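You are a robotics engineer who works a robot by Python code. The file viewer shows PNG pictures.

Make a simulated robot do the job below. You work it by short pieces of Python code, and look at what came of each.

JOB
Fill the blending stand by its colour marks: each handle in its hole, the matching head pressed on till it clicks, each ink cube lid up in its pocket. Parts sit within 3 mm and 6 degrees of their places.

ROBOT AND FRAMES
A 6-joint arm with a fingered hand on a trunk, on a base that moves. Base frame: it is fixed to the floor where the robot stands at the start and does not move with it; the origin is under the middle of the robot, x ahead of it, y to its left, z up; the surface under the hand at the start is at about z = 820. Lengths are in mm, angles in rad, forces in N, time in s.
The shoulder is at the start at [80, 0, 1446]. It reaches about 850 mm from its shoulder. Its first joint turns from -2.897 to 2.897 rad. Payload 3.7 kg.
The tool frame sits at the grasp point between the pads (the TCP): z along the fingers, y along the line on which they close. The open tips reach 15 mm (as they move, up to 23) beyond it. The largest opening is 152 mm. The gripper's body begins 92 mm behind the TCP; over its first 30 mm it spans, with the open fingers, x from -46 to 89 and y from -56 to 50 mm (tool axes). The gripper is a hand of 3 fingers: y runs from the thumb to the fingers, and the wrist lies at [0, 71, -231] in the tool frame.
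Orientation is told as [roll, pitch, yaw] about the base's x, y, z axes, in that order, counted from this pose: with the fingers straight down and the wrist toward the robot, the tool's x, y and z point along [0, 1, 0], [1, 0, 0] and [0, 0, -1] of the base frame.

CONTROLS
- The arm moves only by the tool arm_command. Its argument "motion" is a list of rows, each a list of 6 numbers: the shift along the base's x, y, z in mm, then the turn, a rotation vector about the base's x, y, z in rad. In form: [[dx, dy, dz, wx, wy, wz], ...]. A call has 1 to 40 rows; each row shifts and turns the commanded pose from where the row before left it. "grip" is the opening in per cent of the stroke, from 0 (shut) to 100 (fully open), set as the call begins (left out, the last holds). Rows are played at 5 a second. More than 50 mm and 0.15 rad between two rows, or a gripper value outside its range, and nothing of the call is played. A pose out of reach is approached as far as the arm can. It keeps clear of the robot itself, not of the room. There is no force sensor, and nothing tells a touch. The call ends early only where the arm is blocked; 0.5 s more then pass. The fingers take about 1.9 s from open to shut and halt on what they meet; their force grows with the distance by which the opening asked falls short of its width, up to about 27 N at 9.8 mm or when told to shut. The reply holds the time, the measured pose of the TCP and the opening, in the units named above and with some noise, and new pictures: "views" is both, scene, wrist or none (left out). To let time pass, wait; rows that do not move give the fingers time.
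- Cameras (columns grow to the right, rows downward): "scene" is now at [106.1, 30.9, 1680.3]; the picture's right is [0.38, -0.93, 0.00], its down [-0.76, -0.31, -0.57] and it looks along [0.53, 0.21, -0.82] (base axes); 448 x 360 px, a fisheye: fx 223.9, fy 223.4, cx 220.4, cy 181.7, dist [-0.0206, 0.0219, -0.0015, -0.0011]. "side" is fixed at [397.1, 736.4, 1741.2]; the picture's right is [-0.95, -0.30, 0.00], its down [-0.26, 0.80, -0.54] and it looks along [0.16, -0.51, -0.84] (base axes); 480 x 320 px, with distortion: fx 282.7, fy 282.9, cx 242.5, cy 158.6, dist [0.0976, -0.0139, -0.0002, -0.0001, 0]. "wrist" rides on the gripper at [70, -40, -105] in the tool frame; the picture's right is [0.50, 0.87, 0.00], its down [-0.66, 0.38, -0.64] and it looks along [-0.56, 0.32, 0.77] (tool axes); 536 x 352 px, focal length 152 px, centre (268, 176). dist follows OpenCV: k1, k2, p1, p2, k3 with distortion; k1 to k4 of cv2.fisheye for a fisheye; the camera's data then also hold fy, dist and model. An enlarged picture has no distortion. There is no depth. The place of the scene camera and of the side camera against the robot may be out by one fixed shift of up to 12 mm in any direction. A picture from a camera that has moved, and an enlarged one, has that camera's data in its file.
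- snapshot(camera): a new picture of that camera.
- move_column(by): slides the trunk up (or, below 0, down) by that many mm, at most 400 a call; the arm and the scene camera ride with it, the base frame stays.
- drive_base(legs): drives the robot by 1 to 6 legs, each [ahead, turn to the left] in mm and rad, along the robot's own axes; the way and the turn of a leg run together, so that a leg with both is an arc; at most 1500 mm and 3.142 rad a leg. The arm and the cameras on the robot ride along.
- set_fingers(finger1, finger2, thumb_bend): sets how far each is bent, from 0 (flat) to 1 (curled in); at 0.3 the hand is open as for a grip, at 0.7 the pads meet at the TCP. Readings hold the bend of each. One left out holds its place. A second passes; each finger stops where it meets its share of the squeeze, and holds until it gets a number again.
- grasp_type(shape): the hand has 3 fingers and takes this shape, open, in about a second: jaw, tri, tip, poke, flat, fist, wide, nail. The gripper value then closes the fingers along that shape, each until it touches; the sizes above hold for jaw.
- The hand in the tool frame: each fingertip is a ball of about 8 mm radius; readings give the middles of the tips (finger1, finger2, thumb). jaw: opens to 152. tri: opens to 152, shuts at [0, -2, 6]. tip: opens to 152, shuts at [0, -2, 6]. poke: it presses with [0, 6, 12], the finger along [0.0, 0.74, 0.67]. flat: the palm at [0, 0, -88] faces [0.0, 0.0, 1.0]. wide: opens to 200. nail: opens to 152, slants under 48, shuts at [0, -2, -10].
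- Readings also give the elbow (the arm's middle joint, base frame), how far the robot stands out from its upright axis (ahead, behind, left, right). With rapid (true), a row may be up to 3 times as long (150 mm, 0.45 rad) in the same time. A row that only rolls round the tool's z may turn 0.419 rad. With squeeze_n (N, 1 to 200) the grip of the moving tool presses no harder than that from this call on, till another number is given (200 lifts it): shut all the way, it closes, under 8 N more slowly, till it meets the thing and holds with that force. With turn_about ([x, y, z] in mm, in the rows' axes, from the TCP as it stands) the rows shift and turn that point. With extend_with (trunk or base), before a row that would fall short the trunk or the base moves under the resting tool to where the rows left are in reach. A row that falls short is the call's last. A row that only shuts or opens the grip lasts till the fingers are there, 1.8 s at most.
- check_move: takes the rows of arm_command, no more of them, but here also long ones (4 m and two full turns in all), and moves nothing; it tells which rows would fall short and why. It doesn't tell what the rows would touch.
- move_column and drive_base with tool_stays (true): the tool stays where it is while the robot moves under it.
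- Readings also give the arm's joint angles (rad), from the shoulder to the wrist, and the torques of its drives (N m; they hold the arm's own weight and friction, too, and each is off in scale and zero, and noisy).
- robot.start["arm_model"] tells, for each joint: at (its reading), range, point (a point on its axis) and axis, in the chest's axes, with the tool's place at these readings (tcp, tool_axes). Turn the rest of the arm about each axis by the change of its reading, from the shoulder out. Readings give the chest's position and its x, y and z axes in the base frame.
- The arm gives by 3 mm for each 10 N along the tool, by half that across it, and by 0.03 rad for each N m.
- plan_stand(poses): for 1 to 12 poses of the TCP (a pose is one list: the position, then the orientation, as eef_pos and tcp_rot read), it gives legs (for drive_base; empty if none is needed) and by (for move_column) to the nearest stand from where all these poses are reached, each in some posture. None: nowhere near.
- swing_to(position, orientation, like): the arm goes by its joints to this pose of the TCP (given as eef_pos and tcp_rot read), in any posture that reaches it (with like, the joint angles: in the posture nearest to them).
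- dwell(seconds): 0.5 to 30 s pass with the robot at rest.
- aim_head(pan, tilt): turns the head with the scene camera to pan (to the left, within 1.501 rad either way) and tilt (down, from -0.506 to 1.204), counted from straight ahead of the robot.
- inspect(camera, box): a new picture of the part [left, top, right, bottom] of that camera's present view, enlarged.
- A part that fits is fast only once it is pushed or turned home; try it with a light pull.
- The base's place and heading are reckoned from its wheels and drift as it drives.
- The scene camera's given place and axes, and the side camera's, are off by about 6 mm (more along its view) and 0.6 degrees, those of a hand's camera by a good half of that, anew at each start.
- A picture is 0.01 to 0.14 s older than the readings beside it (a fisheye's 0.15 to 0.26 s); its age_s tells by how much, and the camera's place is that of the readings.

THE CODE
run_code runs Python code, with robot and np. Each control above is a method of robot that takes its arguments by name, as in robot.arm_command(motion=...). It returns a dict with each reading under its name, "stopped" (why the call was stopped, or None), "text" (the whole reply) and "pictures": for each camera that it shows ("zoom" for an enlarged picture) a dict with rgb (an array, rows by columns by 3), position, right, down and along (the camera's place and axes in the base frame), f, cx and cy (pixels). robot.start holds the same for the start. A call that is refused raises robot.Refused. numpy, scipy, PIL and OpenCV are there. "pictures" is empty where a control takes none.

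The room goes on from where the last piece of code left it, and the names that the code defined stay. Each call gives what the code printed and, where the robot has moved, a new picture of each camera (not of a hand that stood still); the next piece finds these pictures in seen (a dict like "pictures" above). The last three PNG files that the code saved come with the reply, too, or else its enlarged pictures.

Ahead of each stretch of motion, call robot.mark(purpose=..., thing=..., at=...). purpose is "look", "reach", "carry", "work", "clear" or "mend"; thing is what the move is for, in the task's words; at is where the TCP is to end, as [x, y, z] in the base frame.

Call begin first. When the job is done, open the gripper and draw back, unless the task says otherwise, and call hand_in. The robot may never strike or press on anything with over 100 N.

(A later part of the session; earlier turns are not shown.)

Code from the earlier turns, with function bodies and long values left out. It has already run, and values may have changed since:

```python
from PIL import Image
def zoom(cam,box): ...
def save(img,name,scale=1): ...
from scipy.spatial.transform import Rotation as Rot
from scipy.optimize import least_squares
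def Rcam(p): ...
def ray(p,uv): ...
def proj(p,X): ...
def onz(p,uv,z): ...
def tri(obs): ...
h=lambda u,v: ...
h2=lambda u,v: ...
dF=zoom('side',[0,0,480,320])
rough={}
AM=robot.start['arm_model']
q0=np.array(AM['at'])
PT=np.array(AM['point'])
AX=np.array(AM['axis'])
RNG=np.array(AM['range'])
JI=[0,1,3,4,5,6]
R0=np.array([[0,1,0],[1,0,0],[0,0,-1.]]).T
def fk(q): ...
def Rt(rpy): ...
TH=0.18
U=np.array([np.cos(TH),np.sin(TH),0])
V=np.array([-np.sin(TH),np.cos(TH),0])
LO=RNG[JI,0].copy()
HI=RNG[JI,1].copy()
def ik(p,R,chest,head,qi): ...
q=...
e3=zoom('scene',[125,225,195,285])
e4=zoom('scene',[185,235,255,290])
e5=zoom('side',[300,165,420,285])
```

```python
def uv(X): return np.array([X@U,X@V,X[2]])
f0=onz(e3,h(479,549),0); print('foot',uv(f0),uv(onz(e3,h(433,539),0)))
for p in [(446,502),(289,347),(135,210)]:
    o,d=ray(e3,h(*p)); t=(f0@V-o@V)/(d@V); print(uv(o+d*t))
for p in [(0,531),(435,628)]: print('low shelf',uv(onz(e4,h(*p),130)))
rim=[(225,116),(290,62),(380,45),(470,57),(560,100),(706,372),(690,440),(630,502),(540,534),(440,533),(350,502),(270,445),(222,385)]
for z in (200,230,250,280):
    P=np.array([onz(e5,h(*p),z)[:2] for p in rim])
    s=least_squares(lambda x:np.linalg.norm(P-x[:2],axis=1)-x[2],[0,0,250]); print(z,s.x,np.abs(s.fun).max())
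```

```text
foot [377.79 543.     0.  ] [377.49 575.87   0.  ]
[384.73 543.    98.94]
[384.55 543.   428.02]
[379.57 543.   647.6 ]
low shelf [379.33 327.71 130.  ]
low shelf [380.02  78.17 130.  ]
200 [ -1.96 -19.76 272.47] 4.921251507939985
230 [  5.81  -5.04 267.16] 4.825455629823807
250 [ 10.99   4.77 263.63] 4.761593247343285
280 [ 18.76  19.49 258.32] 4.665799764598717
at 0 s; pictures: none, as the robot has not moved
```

```python
holes0={'r':np.array([693.3,101,863]),'p':np.array([708.1,-184.2,863])}
COL='roygbp'
for i,c in enumerate(COL): holes0[c]=np.array([693.3,101,863])+i*(np.array([708.1,-184.2,863])-np.array([693.3,101,863]))/5
def pose_for(P,chest,head,psi,tilt):
    sh=np.array(chest)+80*np.array([np.cos(head),np.sin(head),0])
    az=np.arctan2(P[1]-sh[1],P[0]-sh[0])
    ax=np.array([np.sin(az),-np.cos(az),0])   # fingers lean outward
    return Rot.from_rotvec(ax*tilt).as_matrix()@Rt([0,0,psi]),az
def wristdist(P,R,chest,head):
    sh=np.array(chest)+80*np.array([np.cos(head),np.sin(head),0])
    W=np.array(P)+R@np.array([0,70.7,-230.5]); d=W-sh; D=np.linalg.norm(d)
    a=np.arccos(np.clip((343.2**2+D*D-264.1**2)/(2*343.2*D),-1,1)); el=np.arcsin(d[2]/D)-a
    return D, sh[2]+343.2*np.sin(el)
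def report(ub,vb,head,zs):
    B=ub*U+vb*V
    T=[(n,[X[0],X[1],{'H':905,'D':845,'C':850}[n[0]]],None) for n,X in rough.items()]+[('hole'+c,[*holes0[c][:2],935],np.radians(123)) for c in COL]+[('pock'+c,[holes0[c][0]-71,holes0[c][1]-3,860],np.radians(123)) for c in COL]
    for n,P,psi in T:
        s=n.ljust(6)
        for z in zs:
            ch=[B[0],B[1],z]; _,az=pose_for(P,ch,head,0,0)
            ps=psi if psi is not None else az+np.radians(160)
            for t in range(0,30):
                R,_=pose_for(P,ch,head,ps,np.radians(t)); D,ez=wristdist(P,R,ch,head)
                if D<=598: break
            s+=f' | z{z}: t{t:2d} D{D:4.0f} e{ez:5.0f}'
        print(s,' az',round(np.degrees(az)))
report(100,150,0.18,[1120,1180,1240,1300])
```

```text
Ho     | z1120: t 3 D 595 e 1066 | z1180: t 3 D 597 e 1097 | z1240: t 5 D 597 e 1123 | z1300: t10 D 595 e 1141  az 40
Hg     | z1120: t 0 D 575 e 1031 | z1180: t 0 D 576 e 1060 | z1240: t 0 D 584 e 1099 | z1300: t 0 D 597 e 1155  az 35
Hp     | z1120: t 0 D 550 e 1001 | z1180: t 0 D 551 e 1029 | z1240: t 0 D 559 e 1065 | z1300: t 0 D 574 e 1111  az 29
Hr     | z1120: t 0 D 533 e  985 | z1180: t 0 D 534 e 1012 | z1240: t 0 D 543 e 1047 | z1300: t 0 D 557 e 1091  az 22
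Hb     | z1120: t 0 D 520 e  974 | z1180: t 0 D 522 e 1001 | z1240: t 0 D 530 e 1036 | z1300: t 0 D 545 e 1079  az 15
Hy     | z1120: t 0 D 518 e  973 | z1180: t 0 D 520 e  999 | z1240: t 0 D 529 e 1034 | z1300: t 0 D 544 e 1077  az 9
Dg     | z1120: t 0 D 550 e  967 | z1180: t 0 D 558 e 1003 | z1240: t 0 D 572 e 1049 | z1300: t 0 D 592 e 1110  az 47
Do     | z1120: t 5 D 595 e 1032 | z1180: t 7 D 597 e 1060 | z1240: t12 D 596 e 1080 | z1300: t21 D 596 e 1099  az 30
Dp     | z1120: t 1 D 596 e 1036 | z1180: t 3 D 596 e 1062 | z1240: t 7 D 597 e 1087 | z1300: t14 D 598 e 1112  az 21
Db     | z1120: t 2 D 595 e 1032 | z1180: t 4 D 595 e 1059 | z1240: t 8 D 596 e 1085 | z1300: t15 D 598 e 1111  az 12
Dr     | z1120: t 0 D 490 e  917 | z1180: t 0 D 499 e  951 | z1240: t 0 D 515 e  992 | z1300: t 0 D 537 e 1042  az 28
Dy     | z1120: t 0 D 448 e  892 | z1180: t 0 D 458 e  925 | z1240: t 0 D 476 e  966 | z1300: t 0 D 500 e 1014  az 18
Cr     | z1120: t17 D 598 e 1028 | z1180: t21 D 596 e 1046 | z1240: t29 D 597 e 1063 | z1300: t29 D 622 e 1145  az 35
Cg     | z1120: t 0 D 439 e  890 | z1180: t 0 D 448 e  922 | z1240: t 0 D 465 e  962 | z1300: t 0 D 489 e 1009  az 41
Cb     | z1120: t 0 D 421 e  881 | z1180: t 0 D 431 e  913 | z1240: t 0 D 449 e  953 | z1300: t 0 D 473 e 1000  az 26
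Cp     | z1120: t 0 D 410 e  876 | z1180: t 0 D 420 e  908 | z1240: t 0 D 438 e  948 | z1300: t 0 D 464 e  995  az 10
Cy     | z1120: t 0 D 327 e  845 | z1180: t 0 D 339 e  875 | z1240: t 0 D 361 e  917 | z1300: t 0 D 391 e  968  az 35
Co     | z1120: t 0 D 306 e  839 | z1180: t 0 D 319 e  869 | z1240: t 0 D 343 e  912 | z1300: t 0 D 374 e  963  az 19
holer  | z1120: t 0 D 507 e  983 | z1180: t 0 D 505 e 1005 | z1240: t 0 D 510 e 1035 | z1300: t 0 D 523 e 1073  az -8
holeo  | z1120: t 0 D 515 e  989 | z1180: t 0 D 513 e 1011 | z1240: t 0 D 519 e 1042 | z1300: t 0 D 531 e 1080  az -14
holey  | z1120: t 0 D 530 e 1000 | z1180: t 0 D 528 e 1023 | z1240: t 0 D 533 e 1054 | z1300: t 0 D 545 e 1093  az -19
holeg  | z1120: t 0 D 550 e 1019 | z1180: t 0 D 548 e 1042 | z1240: t 0 D 553 e 1074 | z1300: t 0 D 564 e 1114  az -24
holeb  | z1120: t 0 D 575 e 1049 | z1180: t 0 D 573 e 1072 | z1240: t 0 D 578 e 1105 | z1300: t 0 D 588 e 1151  az -29
holep  | z1120: t 2 D 596 e 1086 | z1180: t 2 D 594 e 1109 | z1240: t 3 D 595 e 1137 | z1300: t 6 D 596 e 1162  az -33
pockr  | z1120: t 0 D 435 e  894 | z1180: t 0 D 443 e  924 | z1240: t 0 D 459 e  963 | z1300: t 0 D 482 e 1010  az -10
pocko  | z1120: t 0 D 445 e  899 | z1180: t 0 D 453 e  929 | z1240: t 0 D 468 e  968 | z1300: t 0 D 491 e 1015  az -16
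pocky  | z1120: t 0 D 461 e  908 | z1180: t 0 D 469 e  939 | z1240: t 0 D 484 e  978 | z1300: t 0 D 506 e 1024  az -22
pockg  | z1120: t 0 D 484 e  922 | z1180: t 0 D 491 e  953 | z1240: t 0 D 506 e  992 | z1300: t 0 D 526 e 1040  az -28
pockb  | z1120: t 0 D 512 e  941 | z1180: t 0 D 519 e  974 | z1240: t 0 D 533 e 1014 | z1300: t 0 D 552 e 1063  az -33
pockp  | z1120: t 0 D 545 e  970 | z1180: t 0 D 551 e 1004 | z1240: t 0 D 564 e 1046 | z1300: t 0 D 583 e 1101  az -37
at 0 s; pictures: none, as the robot has not moved
```

```python
e6=zoom('scene',[35,105,175,230]); save(e6,'a.png',2)
o,d=ray(dF,h(180,627)); print('cab corner by side', uv(o+d*(925-o@U)/(d@U)))
q=q0.copy()
for k in range(0,21):
    s=k/20; P=[536-30*s,-32+20*s,922+130*max(0,(s-0.15)/0.85)**1.3]
    q,e=ik(P,Rt([0,0,2.7*s]),[0,0,1446],0,q); print(k,np.round(P),q,round(e,2))
```

```text
cab corner by side [925.   639.11 884.3 ]
0 [536. -32. 922.] [ 0.06  0.87  0.    0.44 -0.04 -2.01 -0.06] 0.19
1 [534. -31. 922.] [ 0.04  0.87  0.    0.45 -0.12 -2.01 -0.19] 1.47
2 [533. -30. 922.] [ 0.02  0.85  0.    0.48 -0.2  -2.01 -0.31] 2.96
3 [532. -29. 922.] [ 0.    0.82  0.    0.53 -0.28 -2.01 -0.44] 4.46
4 [530. -28. 925.] [-0.02  0.8   0.    0.59 -0.36 -2.01 -0.58] 7.24
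5 [528. -27. 930.] [-0.03  0.76  0.    0.67 -0.44 -2.01 -0.72] 10.11
6 [527. -26. 936.] [-0.05  0.71  0.    0.79 -0.52 -2.01 -0.88] 11.76
7 [526. -25. 942.] [-0.06  0.64  0.    0.96 -0.59 -2.01 -1.04] 10.58
8 [524. -24. 948.] [-0.08  0.58  0.    1.11 -0.65 -2.01 -1.2 ] 5.93
9 [522. -23. 956.] [-0.09  0.54  0.    1.22 -0.69 -2.   -1.34] 0.0
10 [521. -22. 963.] [-0.1   0.51  0.    1.31 -0.72 -1.96 -1.48] 0.0
11 [520. -21. 971.] [-0.11  0.48  0.    1.39 -0.74 -1.92 -1.62] 0.0
12 [518. -20. 979.] [-0.12  0.45  0.    1.47 -0.74 -1.88 -1.75] 0.0
13 [516. -19. 987.] [-0.12  0.42  0.    1.55 -0.73 -1.83 -1.88] 0.0
14 [515. -18. 996.] [-0.12  0.4   0.    1.62 -0.7  -1.79 -2.01] 0.0
15 [ 514.  -17. 1005.] [-0.12  0.38  0.    1.69 -0.66 -1.75 -2.14] 0.0
16 [ 512.  -16. 1014.] [-0.11  0.36  0.    1.75 -0.61 -1.71 -2.27] 0.0
17 [ 510.  -15. 1023.] [-0.1   0.35  0.    1.82 -0.55 -1.69 -2.4 ] 0.0
18 [ 509.  -14. 1032.] [-0.09  0.34  0.    1.87 -0.48 -1.67 -2.53] 0.0
19 [ 508.  -13. 1042.] [-0.07  0.33  0.    1.92 -0.4  -1.66 -2.65] 0.0
20 [ 506.  -12. 1052.] [-0.05  0.33  0.    1.97 -0.31 -1.66 -2.78] 0.0
at 0 s; pictures: a.png
```

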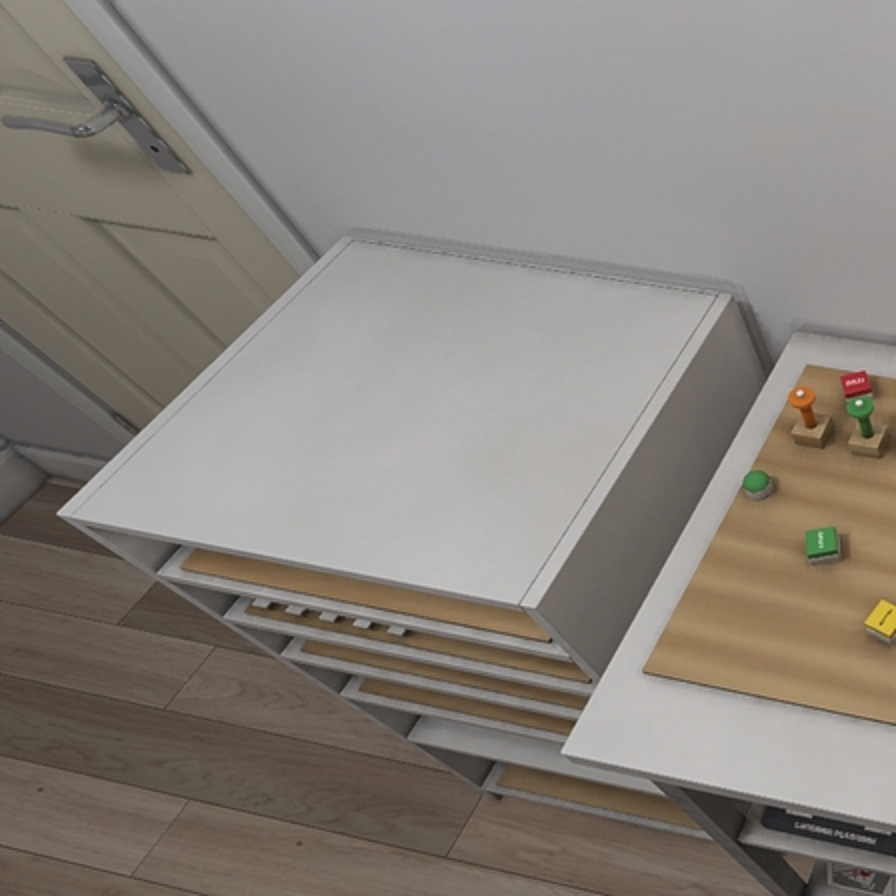

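```python
LOG=[]
ST={'r':robot.start}
CMD={'p':np.array([536.4,-32.4,922.3]),'R':Rt([0,0,0])}
def upd(r):
    ST['r']=r; LOG.append({k:v for k,v in r.items() if k!='pictures'}); return r
def cur():
    r=ST['r']; return np.array(r['eef_pos'],float),Rt(r['tcp_rot'])
def show(r=None):
    r=r or ST['r']
    print('t',r['time'],'stopped',r['stopped'],'pos',np.array(r['eef_pos']),'rot',list(r['tcp_rot']),'gap',r['finger_gap'],'\n tips',np.array(r['fingertips']).tolist(),'\n q',list(r['joint angles']),'elbow',list(r['elbow']),'chest',list(r['chest position']),'\n tq',list(r['joint torques']),'| cmd-meas',CMD['p']-np.array(r['eef_pos']),np.round(Rot.from_matrix(CMD['R']@Rt(r['tcp_rot']).T).as_rotvec()*1000,0))
def to_rows(poses):
    p,R=CMD['p'],CMD['R']; rows=[]
    for P,Q in poses:
        rows.append([float(x) for x in np.r_[np.array(P)-p,Rot.from_matrix(Q@R.T).as_rotvec()]]); p,R=np.array(P,float),Q
    return rows
def play(poses,**kw):
    rows=to_rows(poses)
    r=robot.arm_command(motion=rows,**kw); upd(r)
    CMD['p'],CMD['R']=np.array(poses[-1][0],float),poses[-1][1]
    if r['stopped']: print('STOPPED',r['stopped'])
    return r
ch=np.array([0,0,1446.])
qT,e=ik([600,0,1000],Rt([0,0,2.72]),ch,0,[0,.5,0,1.4,-.3,-1.6,-2.8]); print(qT,e)
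N=24; poses=[]
for k in range(1,N+1):
    t=k/N; s=np.clip((t*t/(2*.15) if t<.15 else (t-.075 if t<.85 else .85-(1-t)**2/(2*.15)))/.85,0,1)
    p,R=fk(q0+(qT-q0)*s); poses.append((p+ch,R))
rows=np.array(to_rows(poses))
print(np.array([p for p,R in poses]).round()); print(np.linalg.norm(rows[:,3:],axis=1).max(),np.linalg.norm(rows[:,:3],axis=1).max())
print([round(np.degrees(np.arccos(-R[2,2]))) for p,R in poses])
print(robot.check_move(motion=rows.tolist())['text'])
```

```text
[-0.06  0.52  0.    1.43 -0.31 -1.32 -2.68] 1.7110016947507815e-13
[[ 539.  -31.  923.]
 [ 545.  -26.  923.]
 [ 554.  -19.  922.]
 [ 566.   -9.  923.]
 [ 576.    2.  925.]
 [ 584.   12.  928.]
 [ 591.   21.  931.]
 [ 596.   30.  935.]
 [ 599.   37.  940.]
 [ 601.   43.  944.]
 [ 601.   48.  948.]
 [ 601.   52.  952.]
 [ 600.   53.  956.]
 [ 598.   54.  959.]
 [ 597.   52.  963.]
 [ 595.   49.  966.]
 [ 594.   44.  970.]
 [ 594.   38.  974.]
 [ 594.   31.  978.]
 [ 595.   22.  984.]
 [ 597.   13.  990.]
 [ 598.    6.  995.]
 [ 600.    1.  999.]
 [ 600.    0. 1000.]]
0.14369403176462409 15.288808164896528
code13:31: RuntimeWarning: invalid value encountered in arccos
  print([round(np.degrees(np.arccos(-R[2,2]))) for p,R in poses])
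Traceback (most recent call last):
  File "code13", line 31, in <module>
    print([round(np.degrees(np.arccos(-R[2,2]))) for p,R in poses])
           ~~~~~^^^^^^^^^^^^^^^^^^^^^^^^^^^^^^^^
ValueError: cannot convert float NaN to integer
at 0 s; pictures: none, as the robot has not moved
```

```python
print([round(np.degrees(np.arccos(min(1,-R[2,2])))) for p,R in poses])
c=robot.check_move(motion=rows.tolist()); print(c['text'])
```

```text
[1, 3, 6, 11, 15, 19, 22, 25, 27, 28, 29, 30, 29, 28, 27, 25, 22, 19, 15, 11, 6, 3, 1, 0]
every row is in reach
fingertips at the last pose, as now bent (base frame): [[532.0, -49.0, 995.0], [592.0, 84.0, 995.0], [677.0, -34.0, 995.0]]
at 0 s; pictures: scene, wrist, side
```

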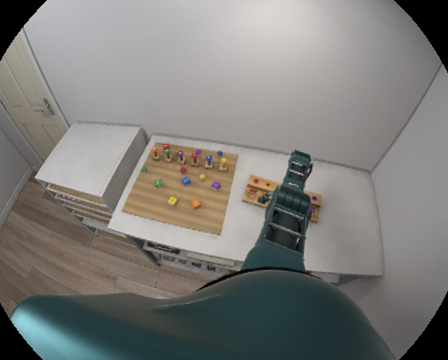

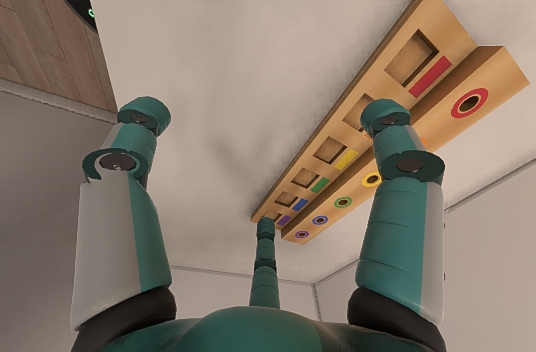

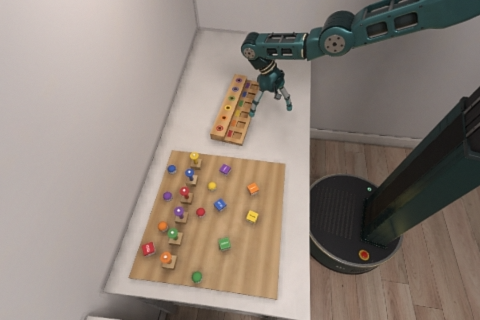

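```python
def ease(t,a=.15): return float(np.clip((t*t/(2*a) if t<a else (t-a/2 if t<1-a else 1-a-(1-t)**2/(2*a)))/(1-a),0,1))
poses=[];q=q0.copy()
for k in range(1,N+1):
    s=ease(k/N)
    P=np.array([536.4+63.6*s,-32.4+32.4*s,922.3+77.7*s])
    lean=0.16*np.sin(np.pi*min(1,s/0.8))
    R=Rot.from_rotvec([0,-lean,0]).as_matrix()@Rt([0,0,2.72*s]); poses.append((P,R))
    q,e=ik(P,R,ch,0,q); print(k,q,round(e,1))
rows=np.array(to_rows(poses)); print(np.linalg.norm(rows[:,3:],axis=1).max())
c=robot.check_move(motion=rows.tolist()); print(c['text'])
if 'every row is in reach' in c['text']:
    robot.mark(purpose='reach',thing='yellow handle',at=[728,267,900])
    upd(robot.grasp_type(shape='tri')); show()
    r=play(poses,grip=34); show()
```

```text
1 [ 0.06  0.87  0.    0.44 -0.05 -2.01 -0.08] 0.6
2 [ 0.05  0.87  0.    0.45 -0.09 -2.01 -0.13] 2.3
3 [ 0.04  0.86  0.    0.49 -0.14 -2.01 -0.22] 5.0
4 [ 0.02  0.83  0.    0.55 -0.22 -2.01 -0.33] 8.5
5 [-0.    0.8   0.    0.64 -0.3  -2.01 -0.46] 11.1
6 [-0.02  0.74  0.    0.77 -0.38 -2.01 -0.6 ] 11.5
7 [-0.04  0.67  0.    0.93 -0.45 -2.01 -0.74] 8.5
8 [-0.06  0.62  0.    1.05 -0.52 -2.01 -0.88] 1.9
9 [-0.08  0.59  0.    1.11 -0.58 -1.97 -1.  ] 0.0
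10 [-0.09  0.58  0.    1.16 -0.63 -1.92 -1.12] 0.0
11 [-0.1   0.56  0.    1.19 -0.67 -1.87 -1.24] 0.0
12 [-0.11  0.55  0.    1.22 -0.7  -1.82 -1.36] 0.0
13 [-0.12  0.54  0.    1.25 -0.71 -1.76 -1.48] 0.0
14 [-0.12  0.54  0.    1.27 -0.72 -1.7  -1.6 ] 0.0
15 [-0.12  0.54  0.    1.28 -0.71 -1.65 -1.72] 0.0
16 [-0.12  0.54  0.    1.29 -0.69 -1.6  -1.85] 0.0
17 [-0.12  0.54  0.    1.3  -0.66 -1.55 -1.98] 0.0
18 [-0.11  0.55  0.    1.31 -0.61 -1.5  -2.12] 0.0
19 [-0.1   0.54  0.    1.34 -0.56 -1.45 -2.25] 0.0
20 [-0.09  0.53  0.    1.37 -0.49 -1.4  -2.38] 0.0
21 [-0.08  0.52  0.    1.4  -0.42 -1.36 -2.5 ] 0.0
22 [-0.07  0.52  0.    1.42 -0.36 -1.34 -2.6 ] 0.0
23 [-0.07  0.52  0.    1.42 -0.33 -1.32 -2.66] 0.0
24 [-0.06  0.52  0.    1.43 -0.31 -1.32 -2.68] 0.0
0.13677974542476734
would fall short: row 3, 4, 5, 6, 8 (row 3: joint 5 at its end (1 is at the shoulder); short by 4.0 mm and 0.087 rad; another posture of the arm reaches the last pose; with extend_with the robot looks for a place from which the rows are in reach)
fingertips at the last pose, as now bent (base frame): [[532.0, -49.0, 994.0], [592.0, 84.0, 994.0], [677.0, -34.0, 994.0]]
at 0 s; pictures: scene, wrist, side
```

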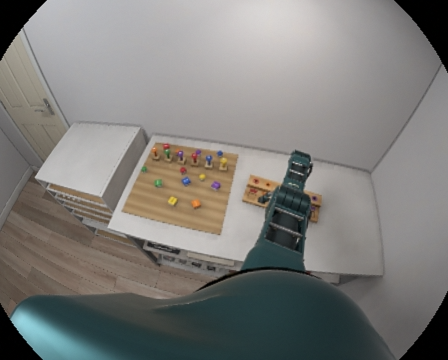

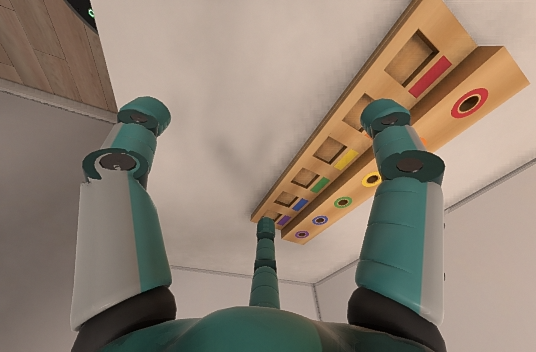

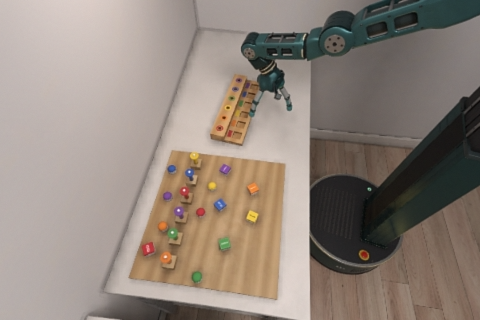

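```python
poses=[];q=q0.copy();worst=0
for k in range(1,N+1):
    s=ease(k/N)
    P=np.array([536.4+63.6*s,-32.4+32.4*s,922.3+77.7*s])
    lean=0.2*np.sin(np.pi*min(1,s/0.8)**0.55)
    R=Rot.from_rotvec([0,-lean,0]).as_matrix()@Rt([0,0,2.72*s]); poses.append((P,R))
    q,e=ik(P,R,ch,0,q); worst=max(worst,e)
rows=np.array(to_rows(poses)); print(worst,np.linalg.norm(rows[:,3:],axis=1).max())
c=robot.check_move(motion=rows.tolist()); print(c['text'])
if 'every row is in reach' in c['text']:
    robot.mark(purpose='reach',thing='yellow handle',at=[728,267,900])
    upd(robot.grasp_type(shape='tri')); show()
    r=play(poses,grip=34); show()
```

```text
18.43776864107782 0.1351257933558032
would fall short: row 2, 3, 4, 6 (row 2: joint 5 at its end (1 is at the shoulder); short by 2.0 mm and 0.07 rad; another posture of the arm reaches the last pose; with extend_with the robot looks for a place from which the rows are in reach)
fingertips at the last pose, as now bent (base frame): [[532.0, -49.0, 994.0], [592.0, 84.0, 994.0], [677.0, -34.0, 994.0]]
at 0 s; pictures: scene, wrist, side
```

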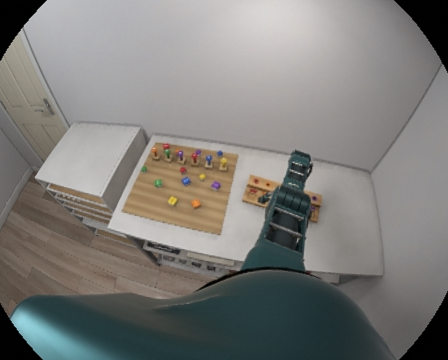

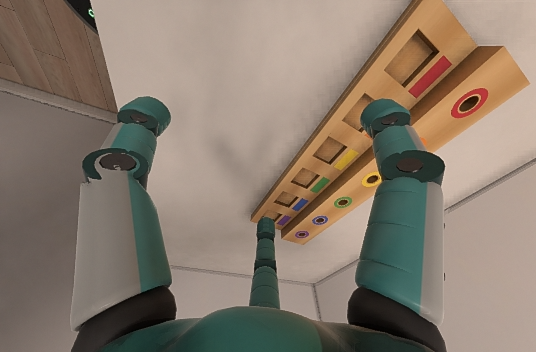

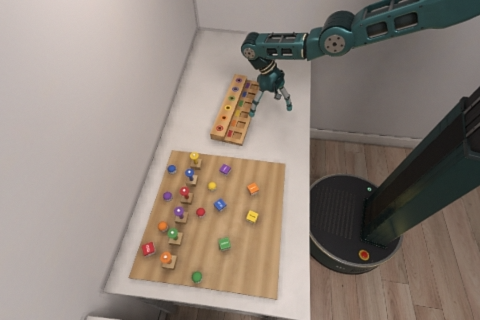

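```python
poses=[]
for k in range(1,N+1):
    s=ease(k/N); q=q0+(qT-q0)*s; q[4]-=0.45*np.sin(np.pi*s); q[0]-=0.08*np.sin(np.pi*s)
    p,R=fk(q); poses.append((p+ch,R))
rows=np.array(to_rows(poses)); print(np.linalg.norm(rows[:,3:],axis=1).max(),[round(np.degrees(np.arccos(min(1,-R[2,2])))) for p,R in poses],min(p[2] for p,R in poses))
c=robot.check_move(motion=rows.tolist()); print(c['text'])
if 'every row is in reach' in c['text']:
    robot.mark(purpose='reach',thing='yellow handle',at=[728,267,900])
    upd(robot.grasp_type(shape='tri')); show()
    r=play(poses,grip=34); show()
```

```text
0.15016824215124444 [0, 2, 4, 6, 8, 9, 10, 10, 10, 9, 8, 7, 6, 5, 4, 4, 4, 4, 4, 3, 2, 1, 0, 0] 922.5344374276865
every row is in reach
fingertips at the last pose, as now bent (base frame): [[532.0, -49.0, 994.0], [592.0, 84.0, 994.0], [677.0, -34.0, 994.0]]
t 0.9 stopped None pos [536.4 -32.4 922.3] rot [-0.001, 0.001, -0.001] gap 151.7 
 tips [[72.4, 42.1, 5.8], [-73.1, 42.9, 5.6], [1.0, -83.2, 5.8]] 
 q [0.061, 0.876, 0.0, 0.438, -0.044, -2.011, -0.065] elbow [366.4, -16.8, 1255.0] chest [-1.1, -0.3, 1445.6] 
 tq [0.53, 15.69, -1.36, 4.44, -0.2, -0.63, 0.07] | cmd-meas [0. 0. 0.] [ 1. -1.  1.]
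t 6.0 stopped None pos [ 601.4   -1.1 1000.3] rot [0.0, 0.006, 2.717] gap 51.5 
 tips [[29.2, 17.3, 5.5], [-29.7, 17.4, 5.7], [0.1, -34.1, 6.2]] 
 q [-0.063, 0.52, 0.0, 1.428, -0.318, -1.318, -2.676] elbow [279.9, 12.3, 1163.8] chest [-1.3, -0.4, 1445.6] 
 tq [0.33, 13.29, -1.42, 6.89, -0.41, 0.36, 0.13] | cmd-meas [-1.4  1.1 -0.3] [2. 5. 3.]
at 6 s; pictures: scene, wrist, side
```

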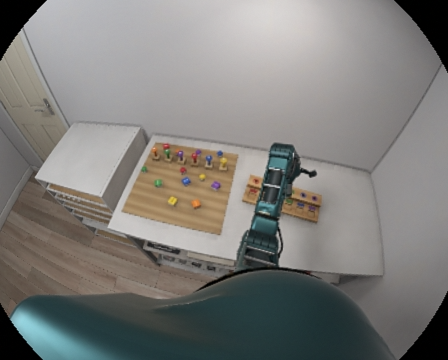

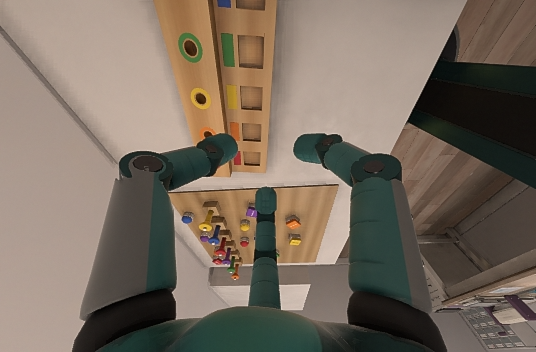

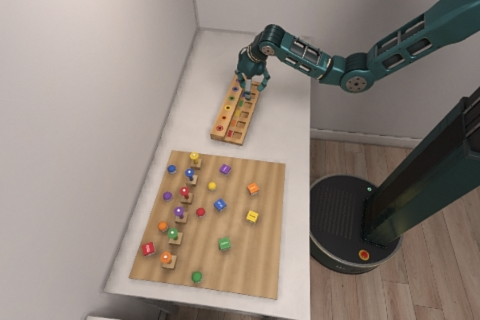

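```python
def wz(box):
    p=zoom('wrist',box); P,R=cur(); p['tcp']=P; p['Rt']=R; p['q']=np.array(ST['r']['joint angles']); return p
w1a=wz([150,0,290,92]); w1b=wz([160,85,300,177])
hs=zoom('side',[220,40,290,105])
w1c=wz([100,110,420,320])
save(w1a,'a.png',2); save(hs,'b.png',2); save(w1c,'c.png',2)
r=robot.snapshot(camera='wrist'); print(r['eef_pos'],r['tcp_rot'])
p=r['pictures']['wrist']; P,R=cur(); print(R.T@(np.array(p['position'])-P)); print((R.T@Rcam(p)).round(4).tolist())
```

```text
Traceback (most recent call last):
  File "code18", line 8, in <module>
    r=robot.snapshot(camera='wrist'); print(r['eef_pos'],r['tcp_rot'])
                                            ~^^^^^^^^^^^
KeyError: 'eef_pos'
at 6 s; pictures: a.png, b.png, c.png
```

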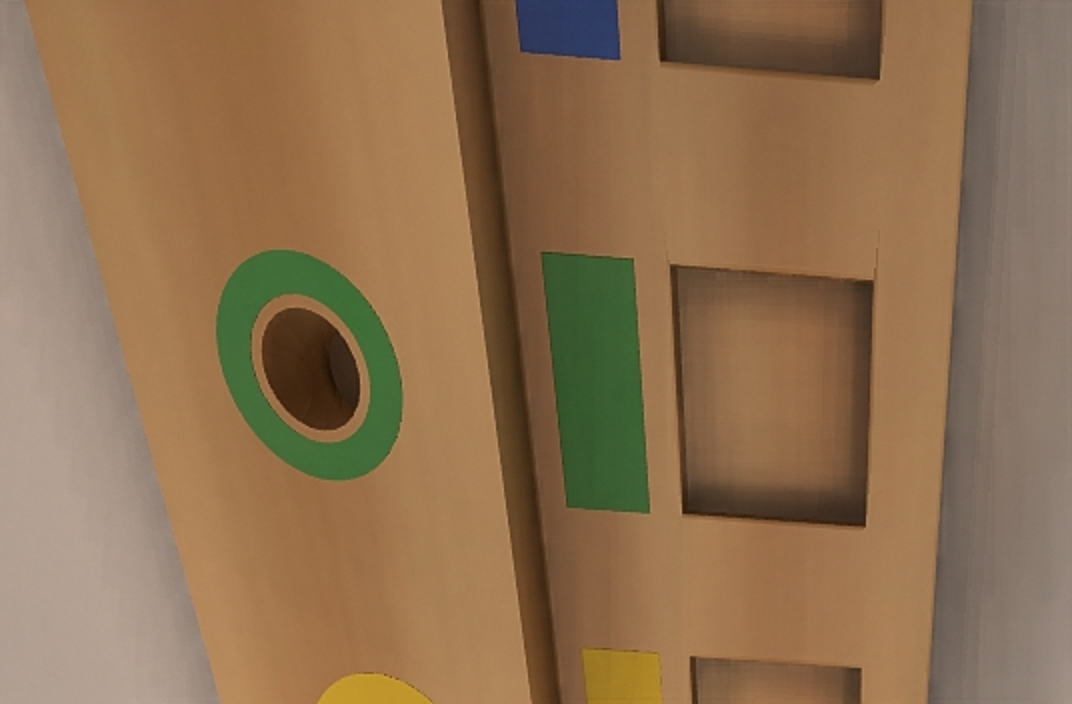

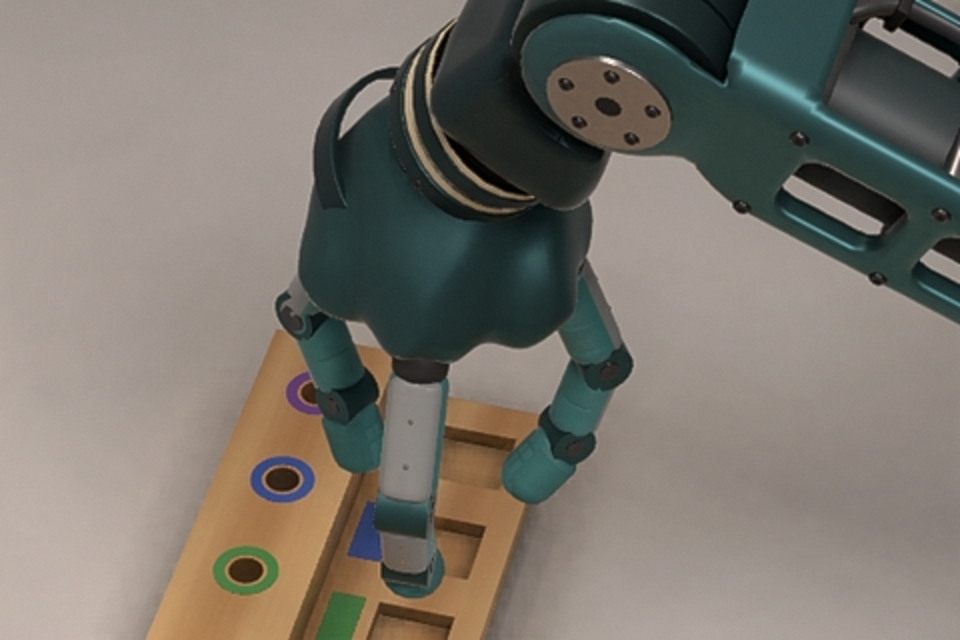

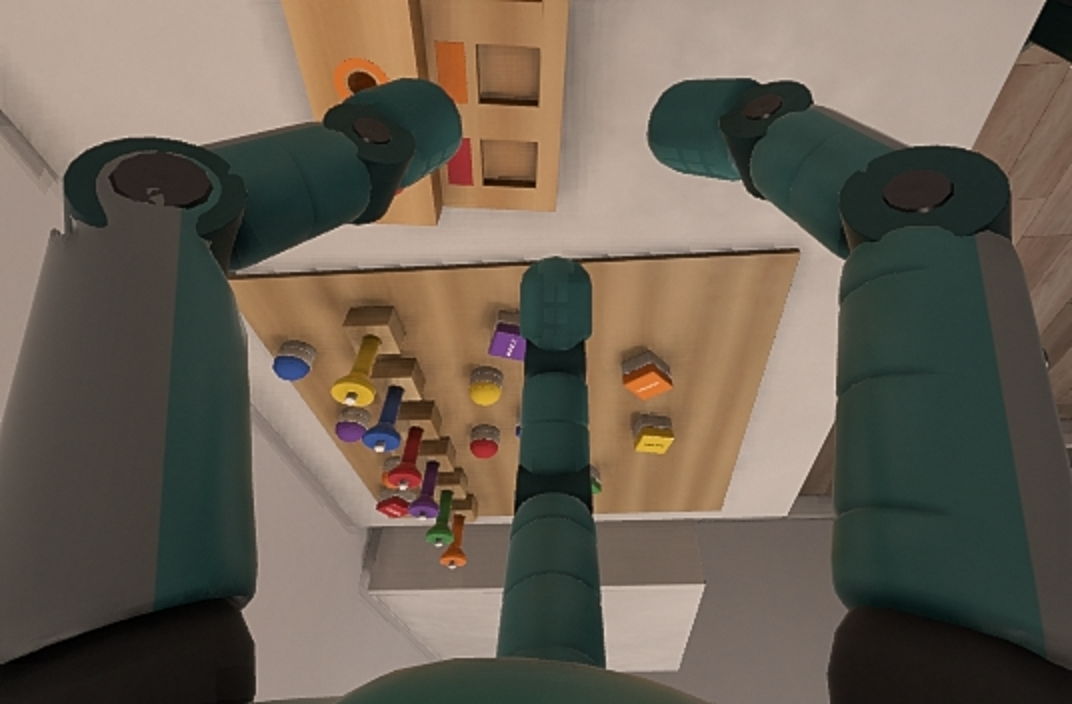

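```python
print(r.keys(), r['text'])
w1d=wz([175,198,235,240]); w1e=wz([232,198,312,250]); w1f=wz([195,235,255,285])
def flip(p): return p['rgb'][::-1,::-1]
save(flip(w1d),'a.png',2); save(flip(w1e),'b.png',2); save(flip(w1f),'c.png',2)
p=w1d; P,R=cur(); print(R.T@(np.array(p['position'])-P)); print((R.T@Rcam(p)).round(4).tolist())
for p in (w1a,w1d,w1e): print(p['position'],p['right'].tolist(),p['f'],p['cx'],p['cy'])
```

```text
dict_keys(['stopped', 'text', 'taken', 'pictures']) taken
[  69.32  -39.32 -105.27]
[[0.5, -0.6626, -0.5576], [0.866, 0.381, 0.3238], [-0.0021, -0.6448, 0.7643]]
[ 608.1  -80.2 1105.8] [-0.9951, -0.0988, -0.0031] 583.4 451.7 673.4
[ 608.1  -80.2 1105.8] [-0.9951, -0.0988, -0.0031] 1277.8 796.0 -184.4
[ 608.1  -80.2 1105.8] [-0.9951, -0.0988, -0.0031] 1021.5 241.2 -145.6
at 6 s; pictures: a.png, b.png, c.png
```

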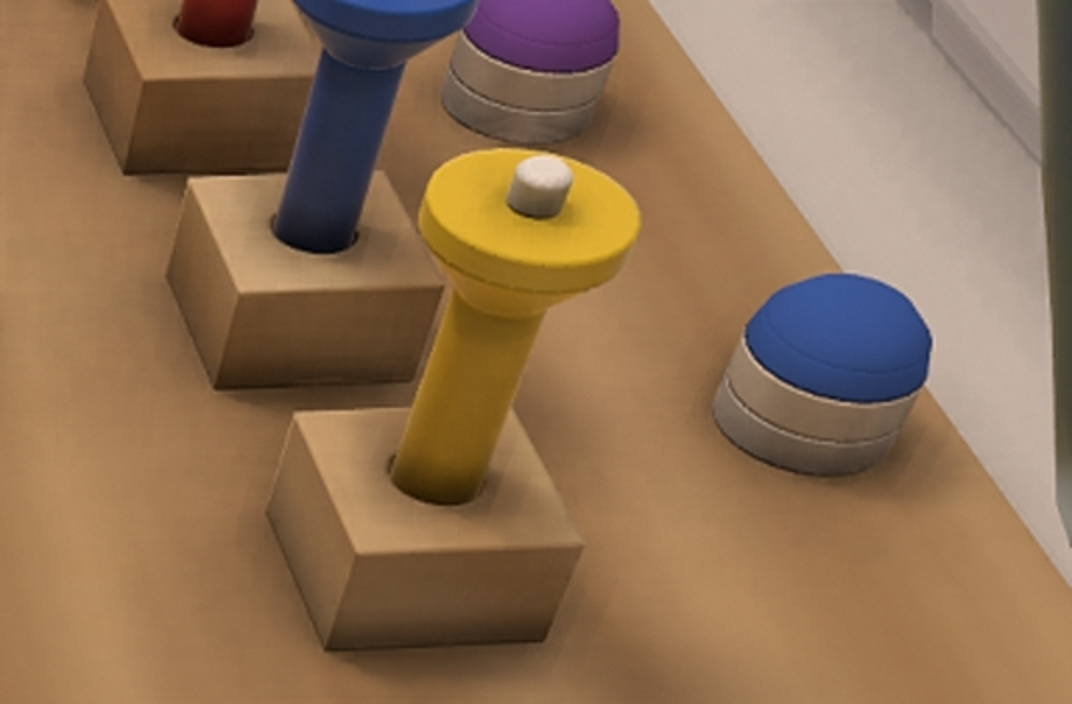

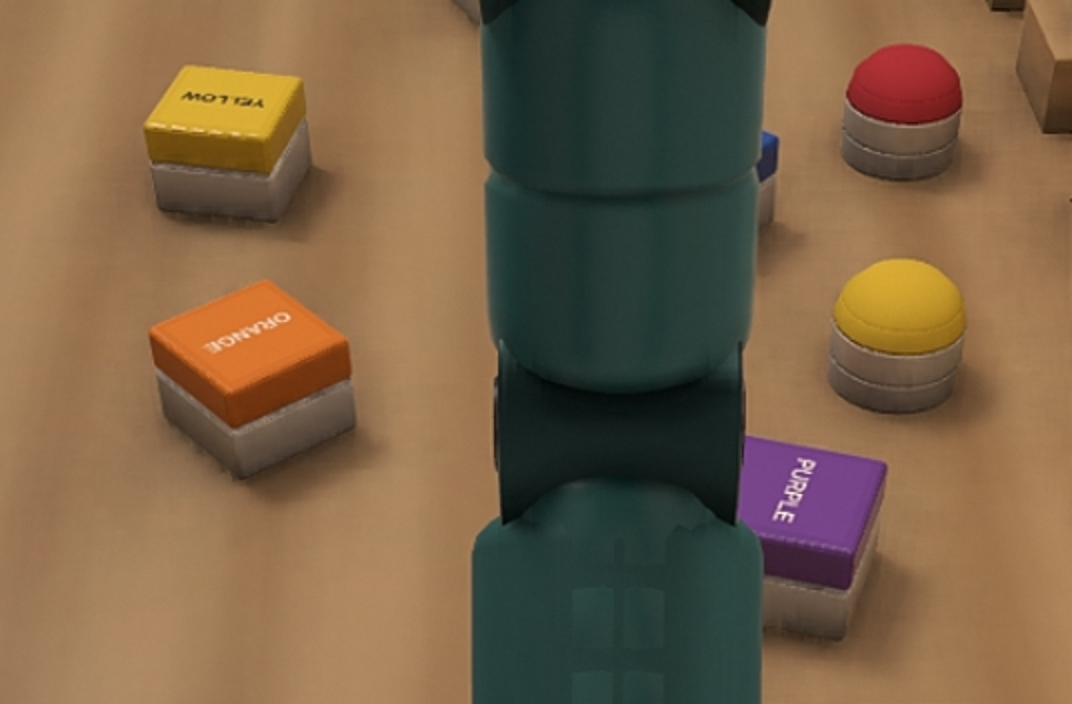

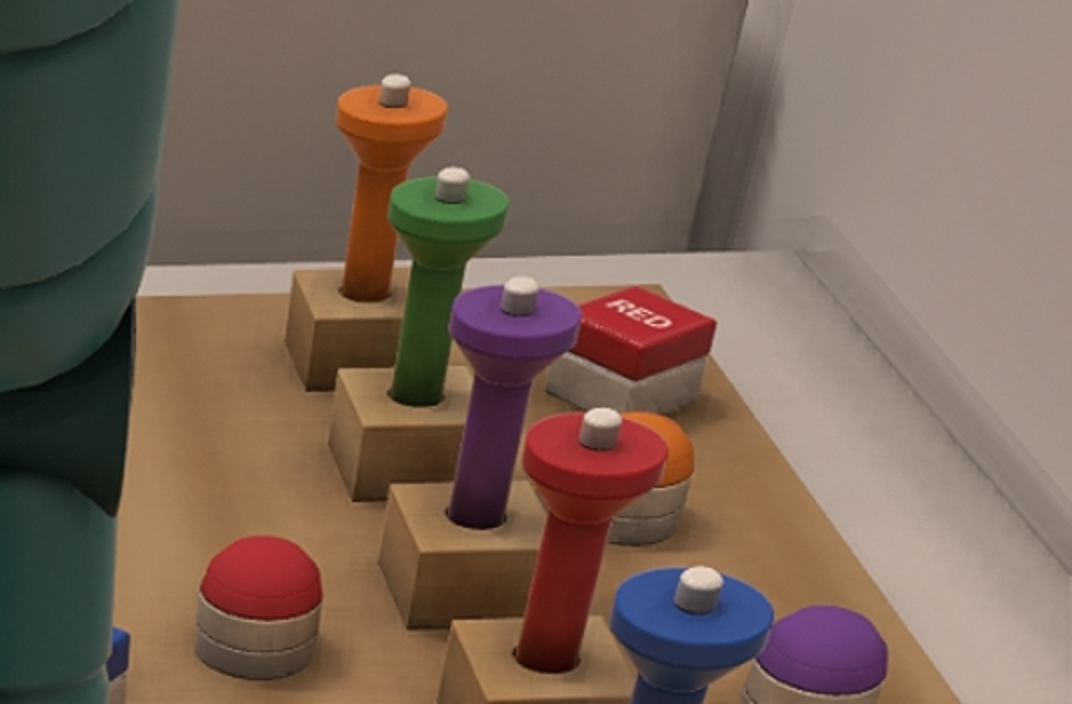

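```python
B=100*U+153*V; a=float(np.arctan2(B[1],B[0])); print(B,a)
robot.mark(purpose='reach',thing='yellow handle',at=[661,276,1000])
r=upd(robot.drive_base(legs=[[0,a],[float(np.linalg.norm(B)),0],[0,0.18-a]]))
print(r['text'])
```

```text
[ 70.99 168.43   0.  ] 1.1718981757768772
time: 13.2
eef_pos: [659.1, 276.7, 999.7]
tcp_rot: [-0.001, 0.0, 2.893]
finger_gap: 51.5
shape: tri
bend: [0.57, 0.57, 0.56]
fingertips: [[29.2, 17.3, 5.5], [-29.7, 17.4, 5.7], [0.1, -34.1, 6.2]]
joint angles: [-0.065, 0.522, 0.0, 1.424, -0.316, -1.319, -2.672]
joint torques: [0.51, 13.98, -1.5, 6.39, -0.46, 0.36, 0.03]
elbow: [344.9, 234.9, 1169.3]
trunk travel left (down, up): [-806.0, 34.0]
robot x, y, heading: [69.6, 173.1, 0.175]
stands out: [673.0, 268.0, 304.0, 304.0]
chest position: [69.5, 170.0, 1445.4]
chest axes: [[0.9843, 0.1767, -0.0001], [-0.1767, 0.9843, -0.0003], [0.0, 0.0003, 1.0]]
head pan, tilt: [0.386, 0.963]
at 13 s; pictures: scene, wrist, side
```

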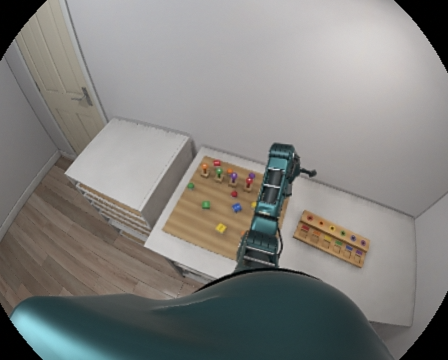

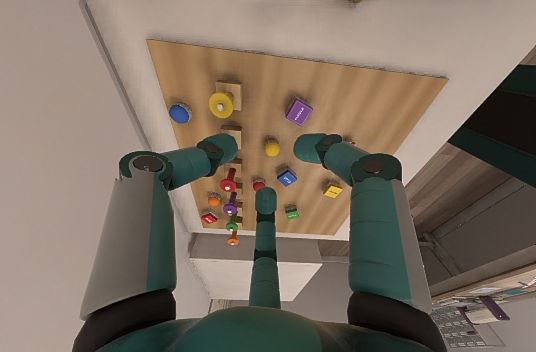

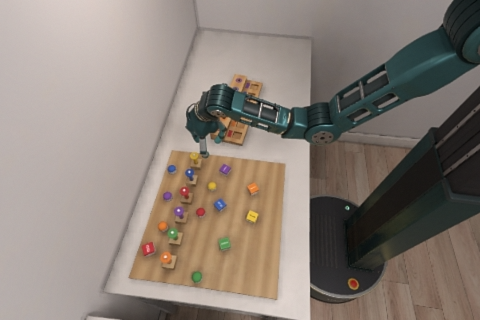

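```python
import time
t0=time.time()
w2a=wz([160,65,260,131]); w2b=wz([255,85,365,200]); w2c=wz([190,165,280,252]); 
s2a=zoom('scene',[290,200,335,255]); s2b=zoom('scene',[328,215,375,270]); s2c=zoom('scene',[182,150,258,240])
print(time.time()-t0)
save(w2a,'a.png',2); save(w2c,'b.png',2); Image.fromarray(np.hstack([s2a['rgb'],s2b['rgb']])).resize((1344,672),Image.BICUBIC).save('c.png')
print('Hy stud by wrist vs old', proj(w2a,rough['Hy'])*2)
```

```text
5.733782052993774
Hy stud by wrist vs old [[630.54 376.48]]
at 13 s; pictures: a.png, b.png, c.png
```

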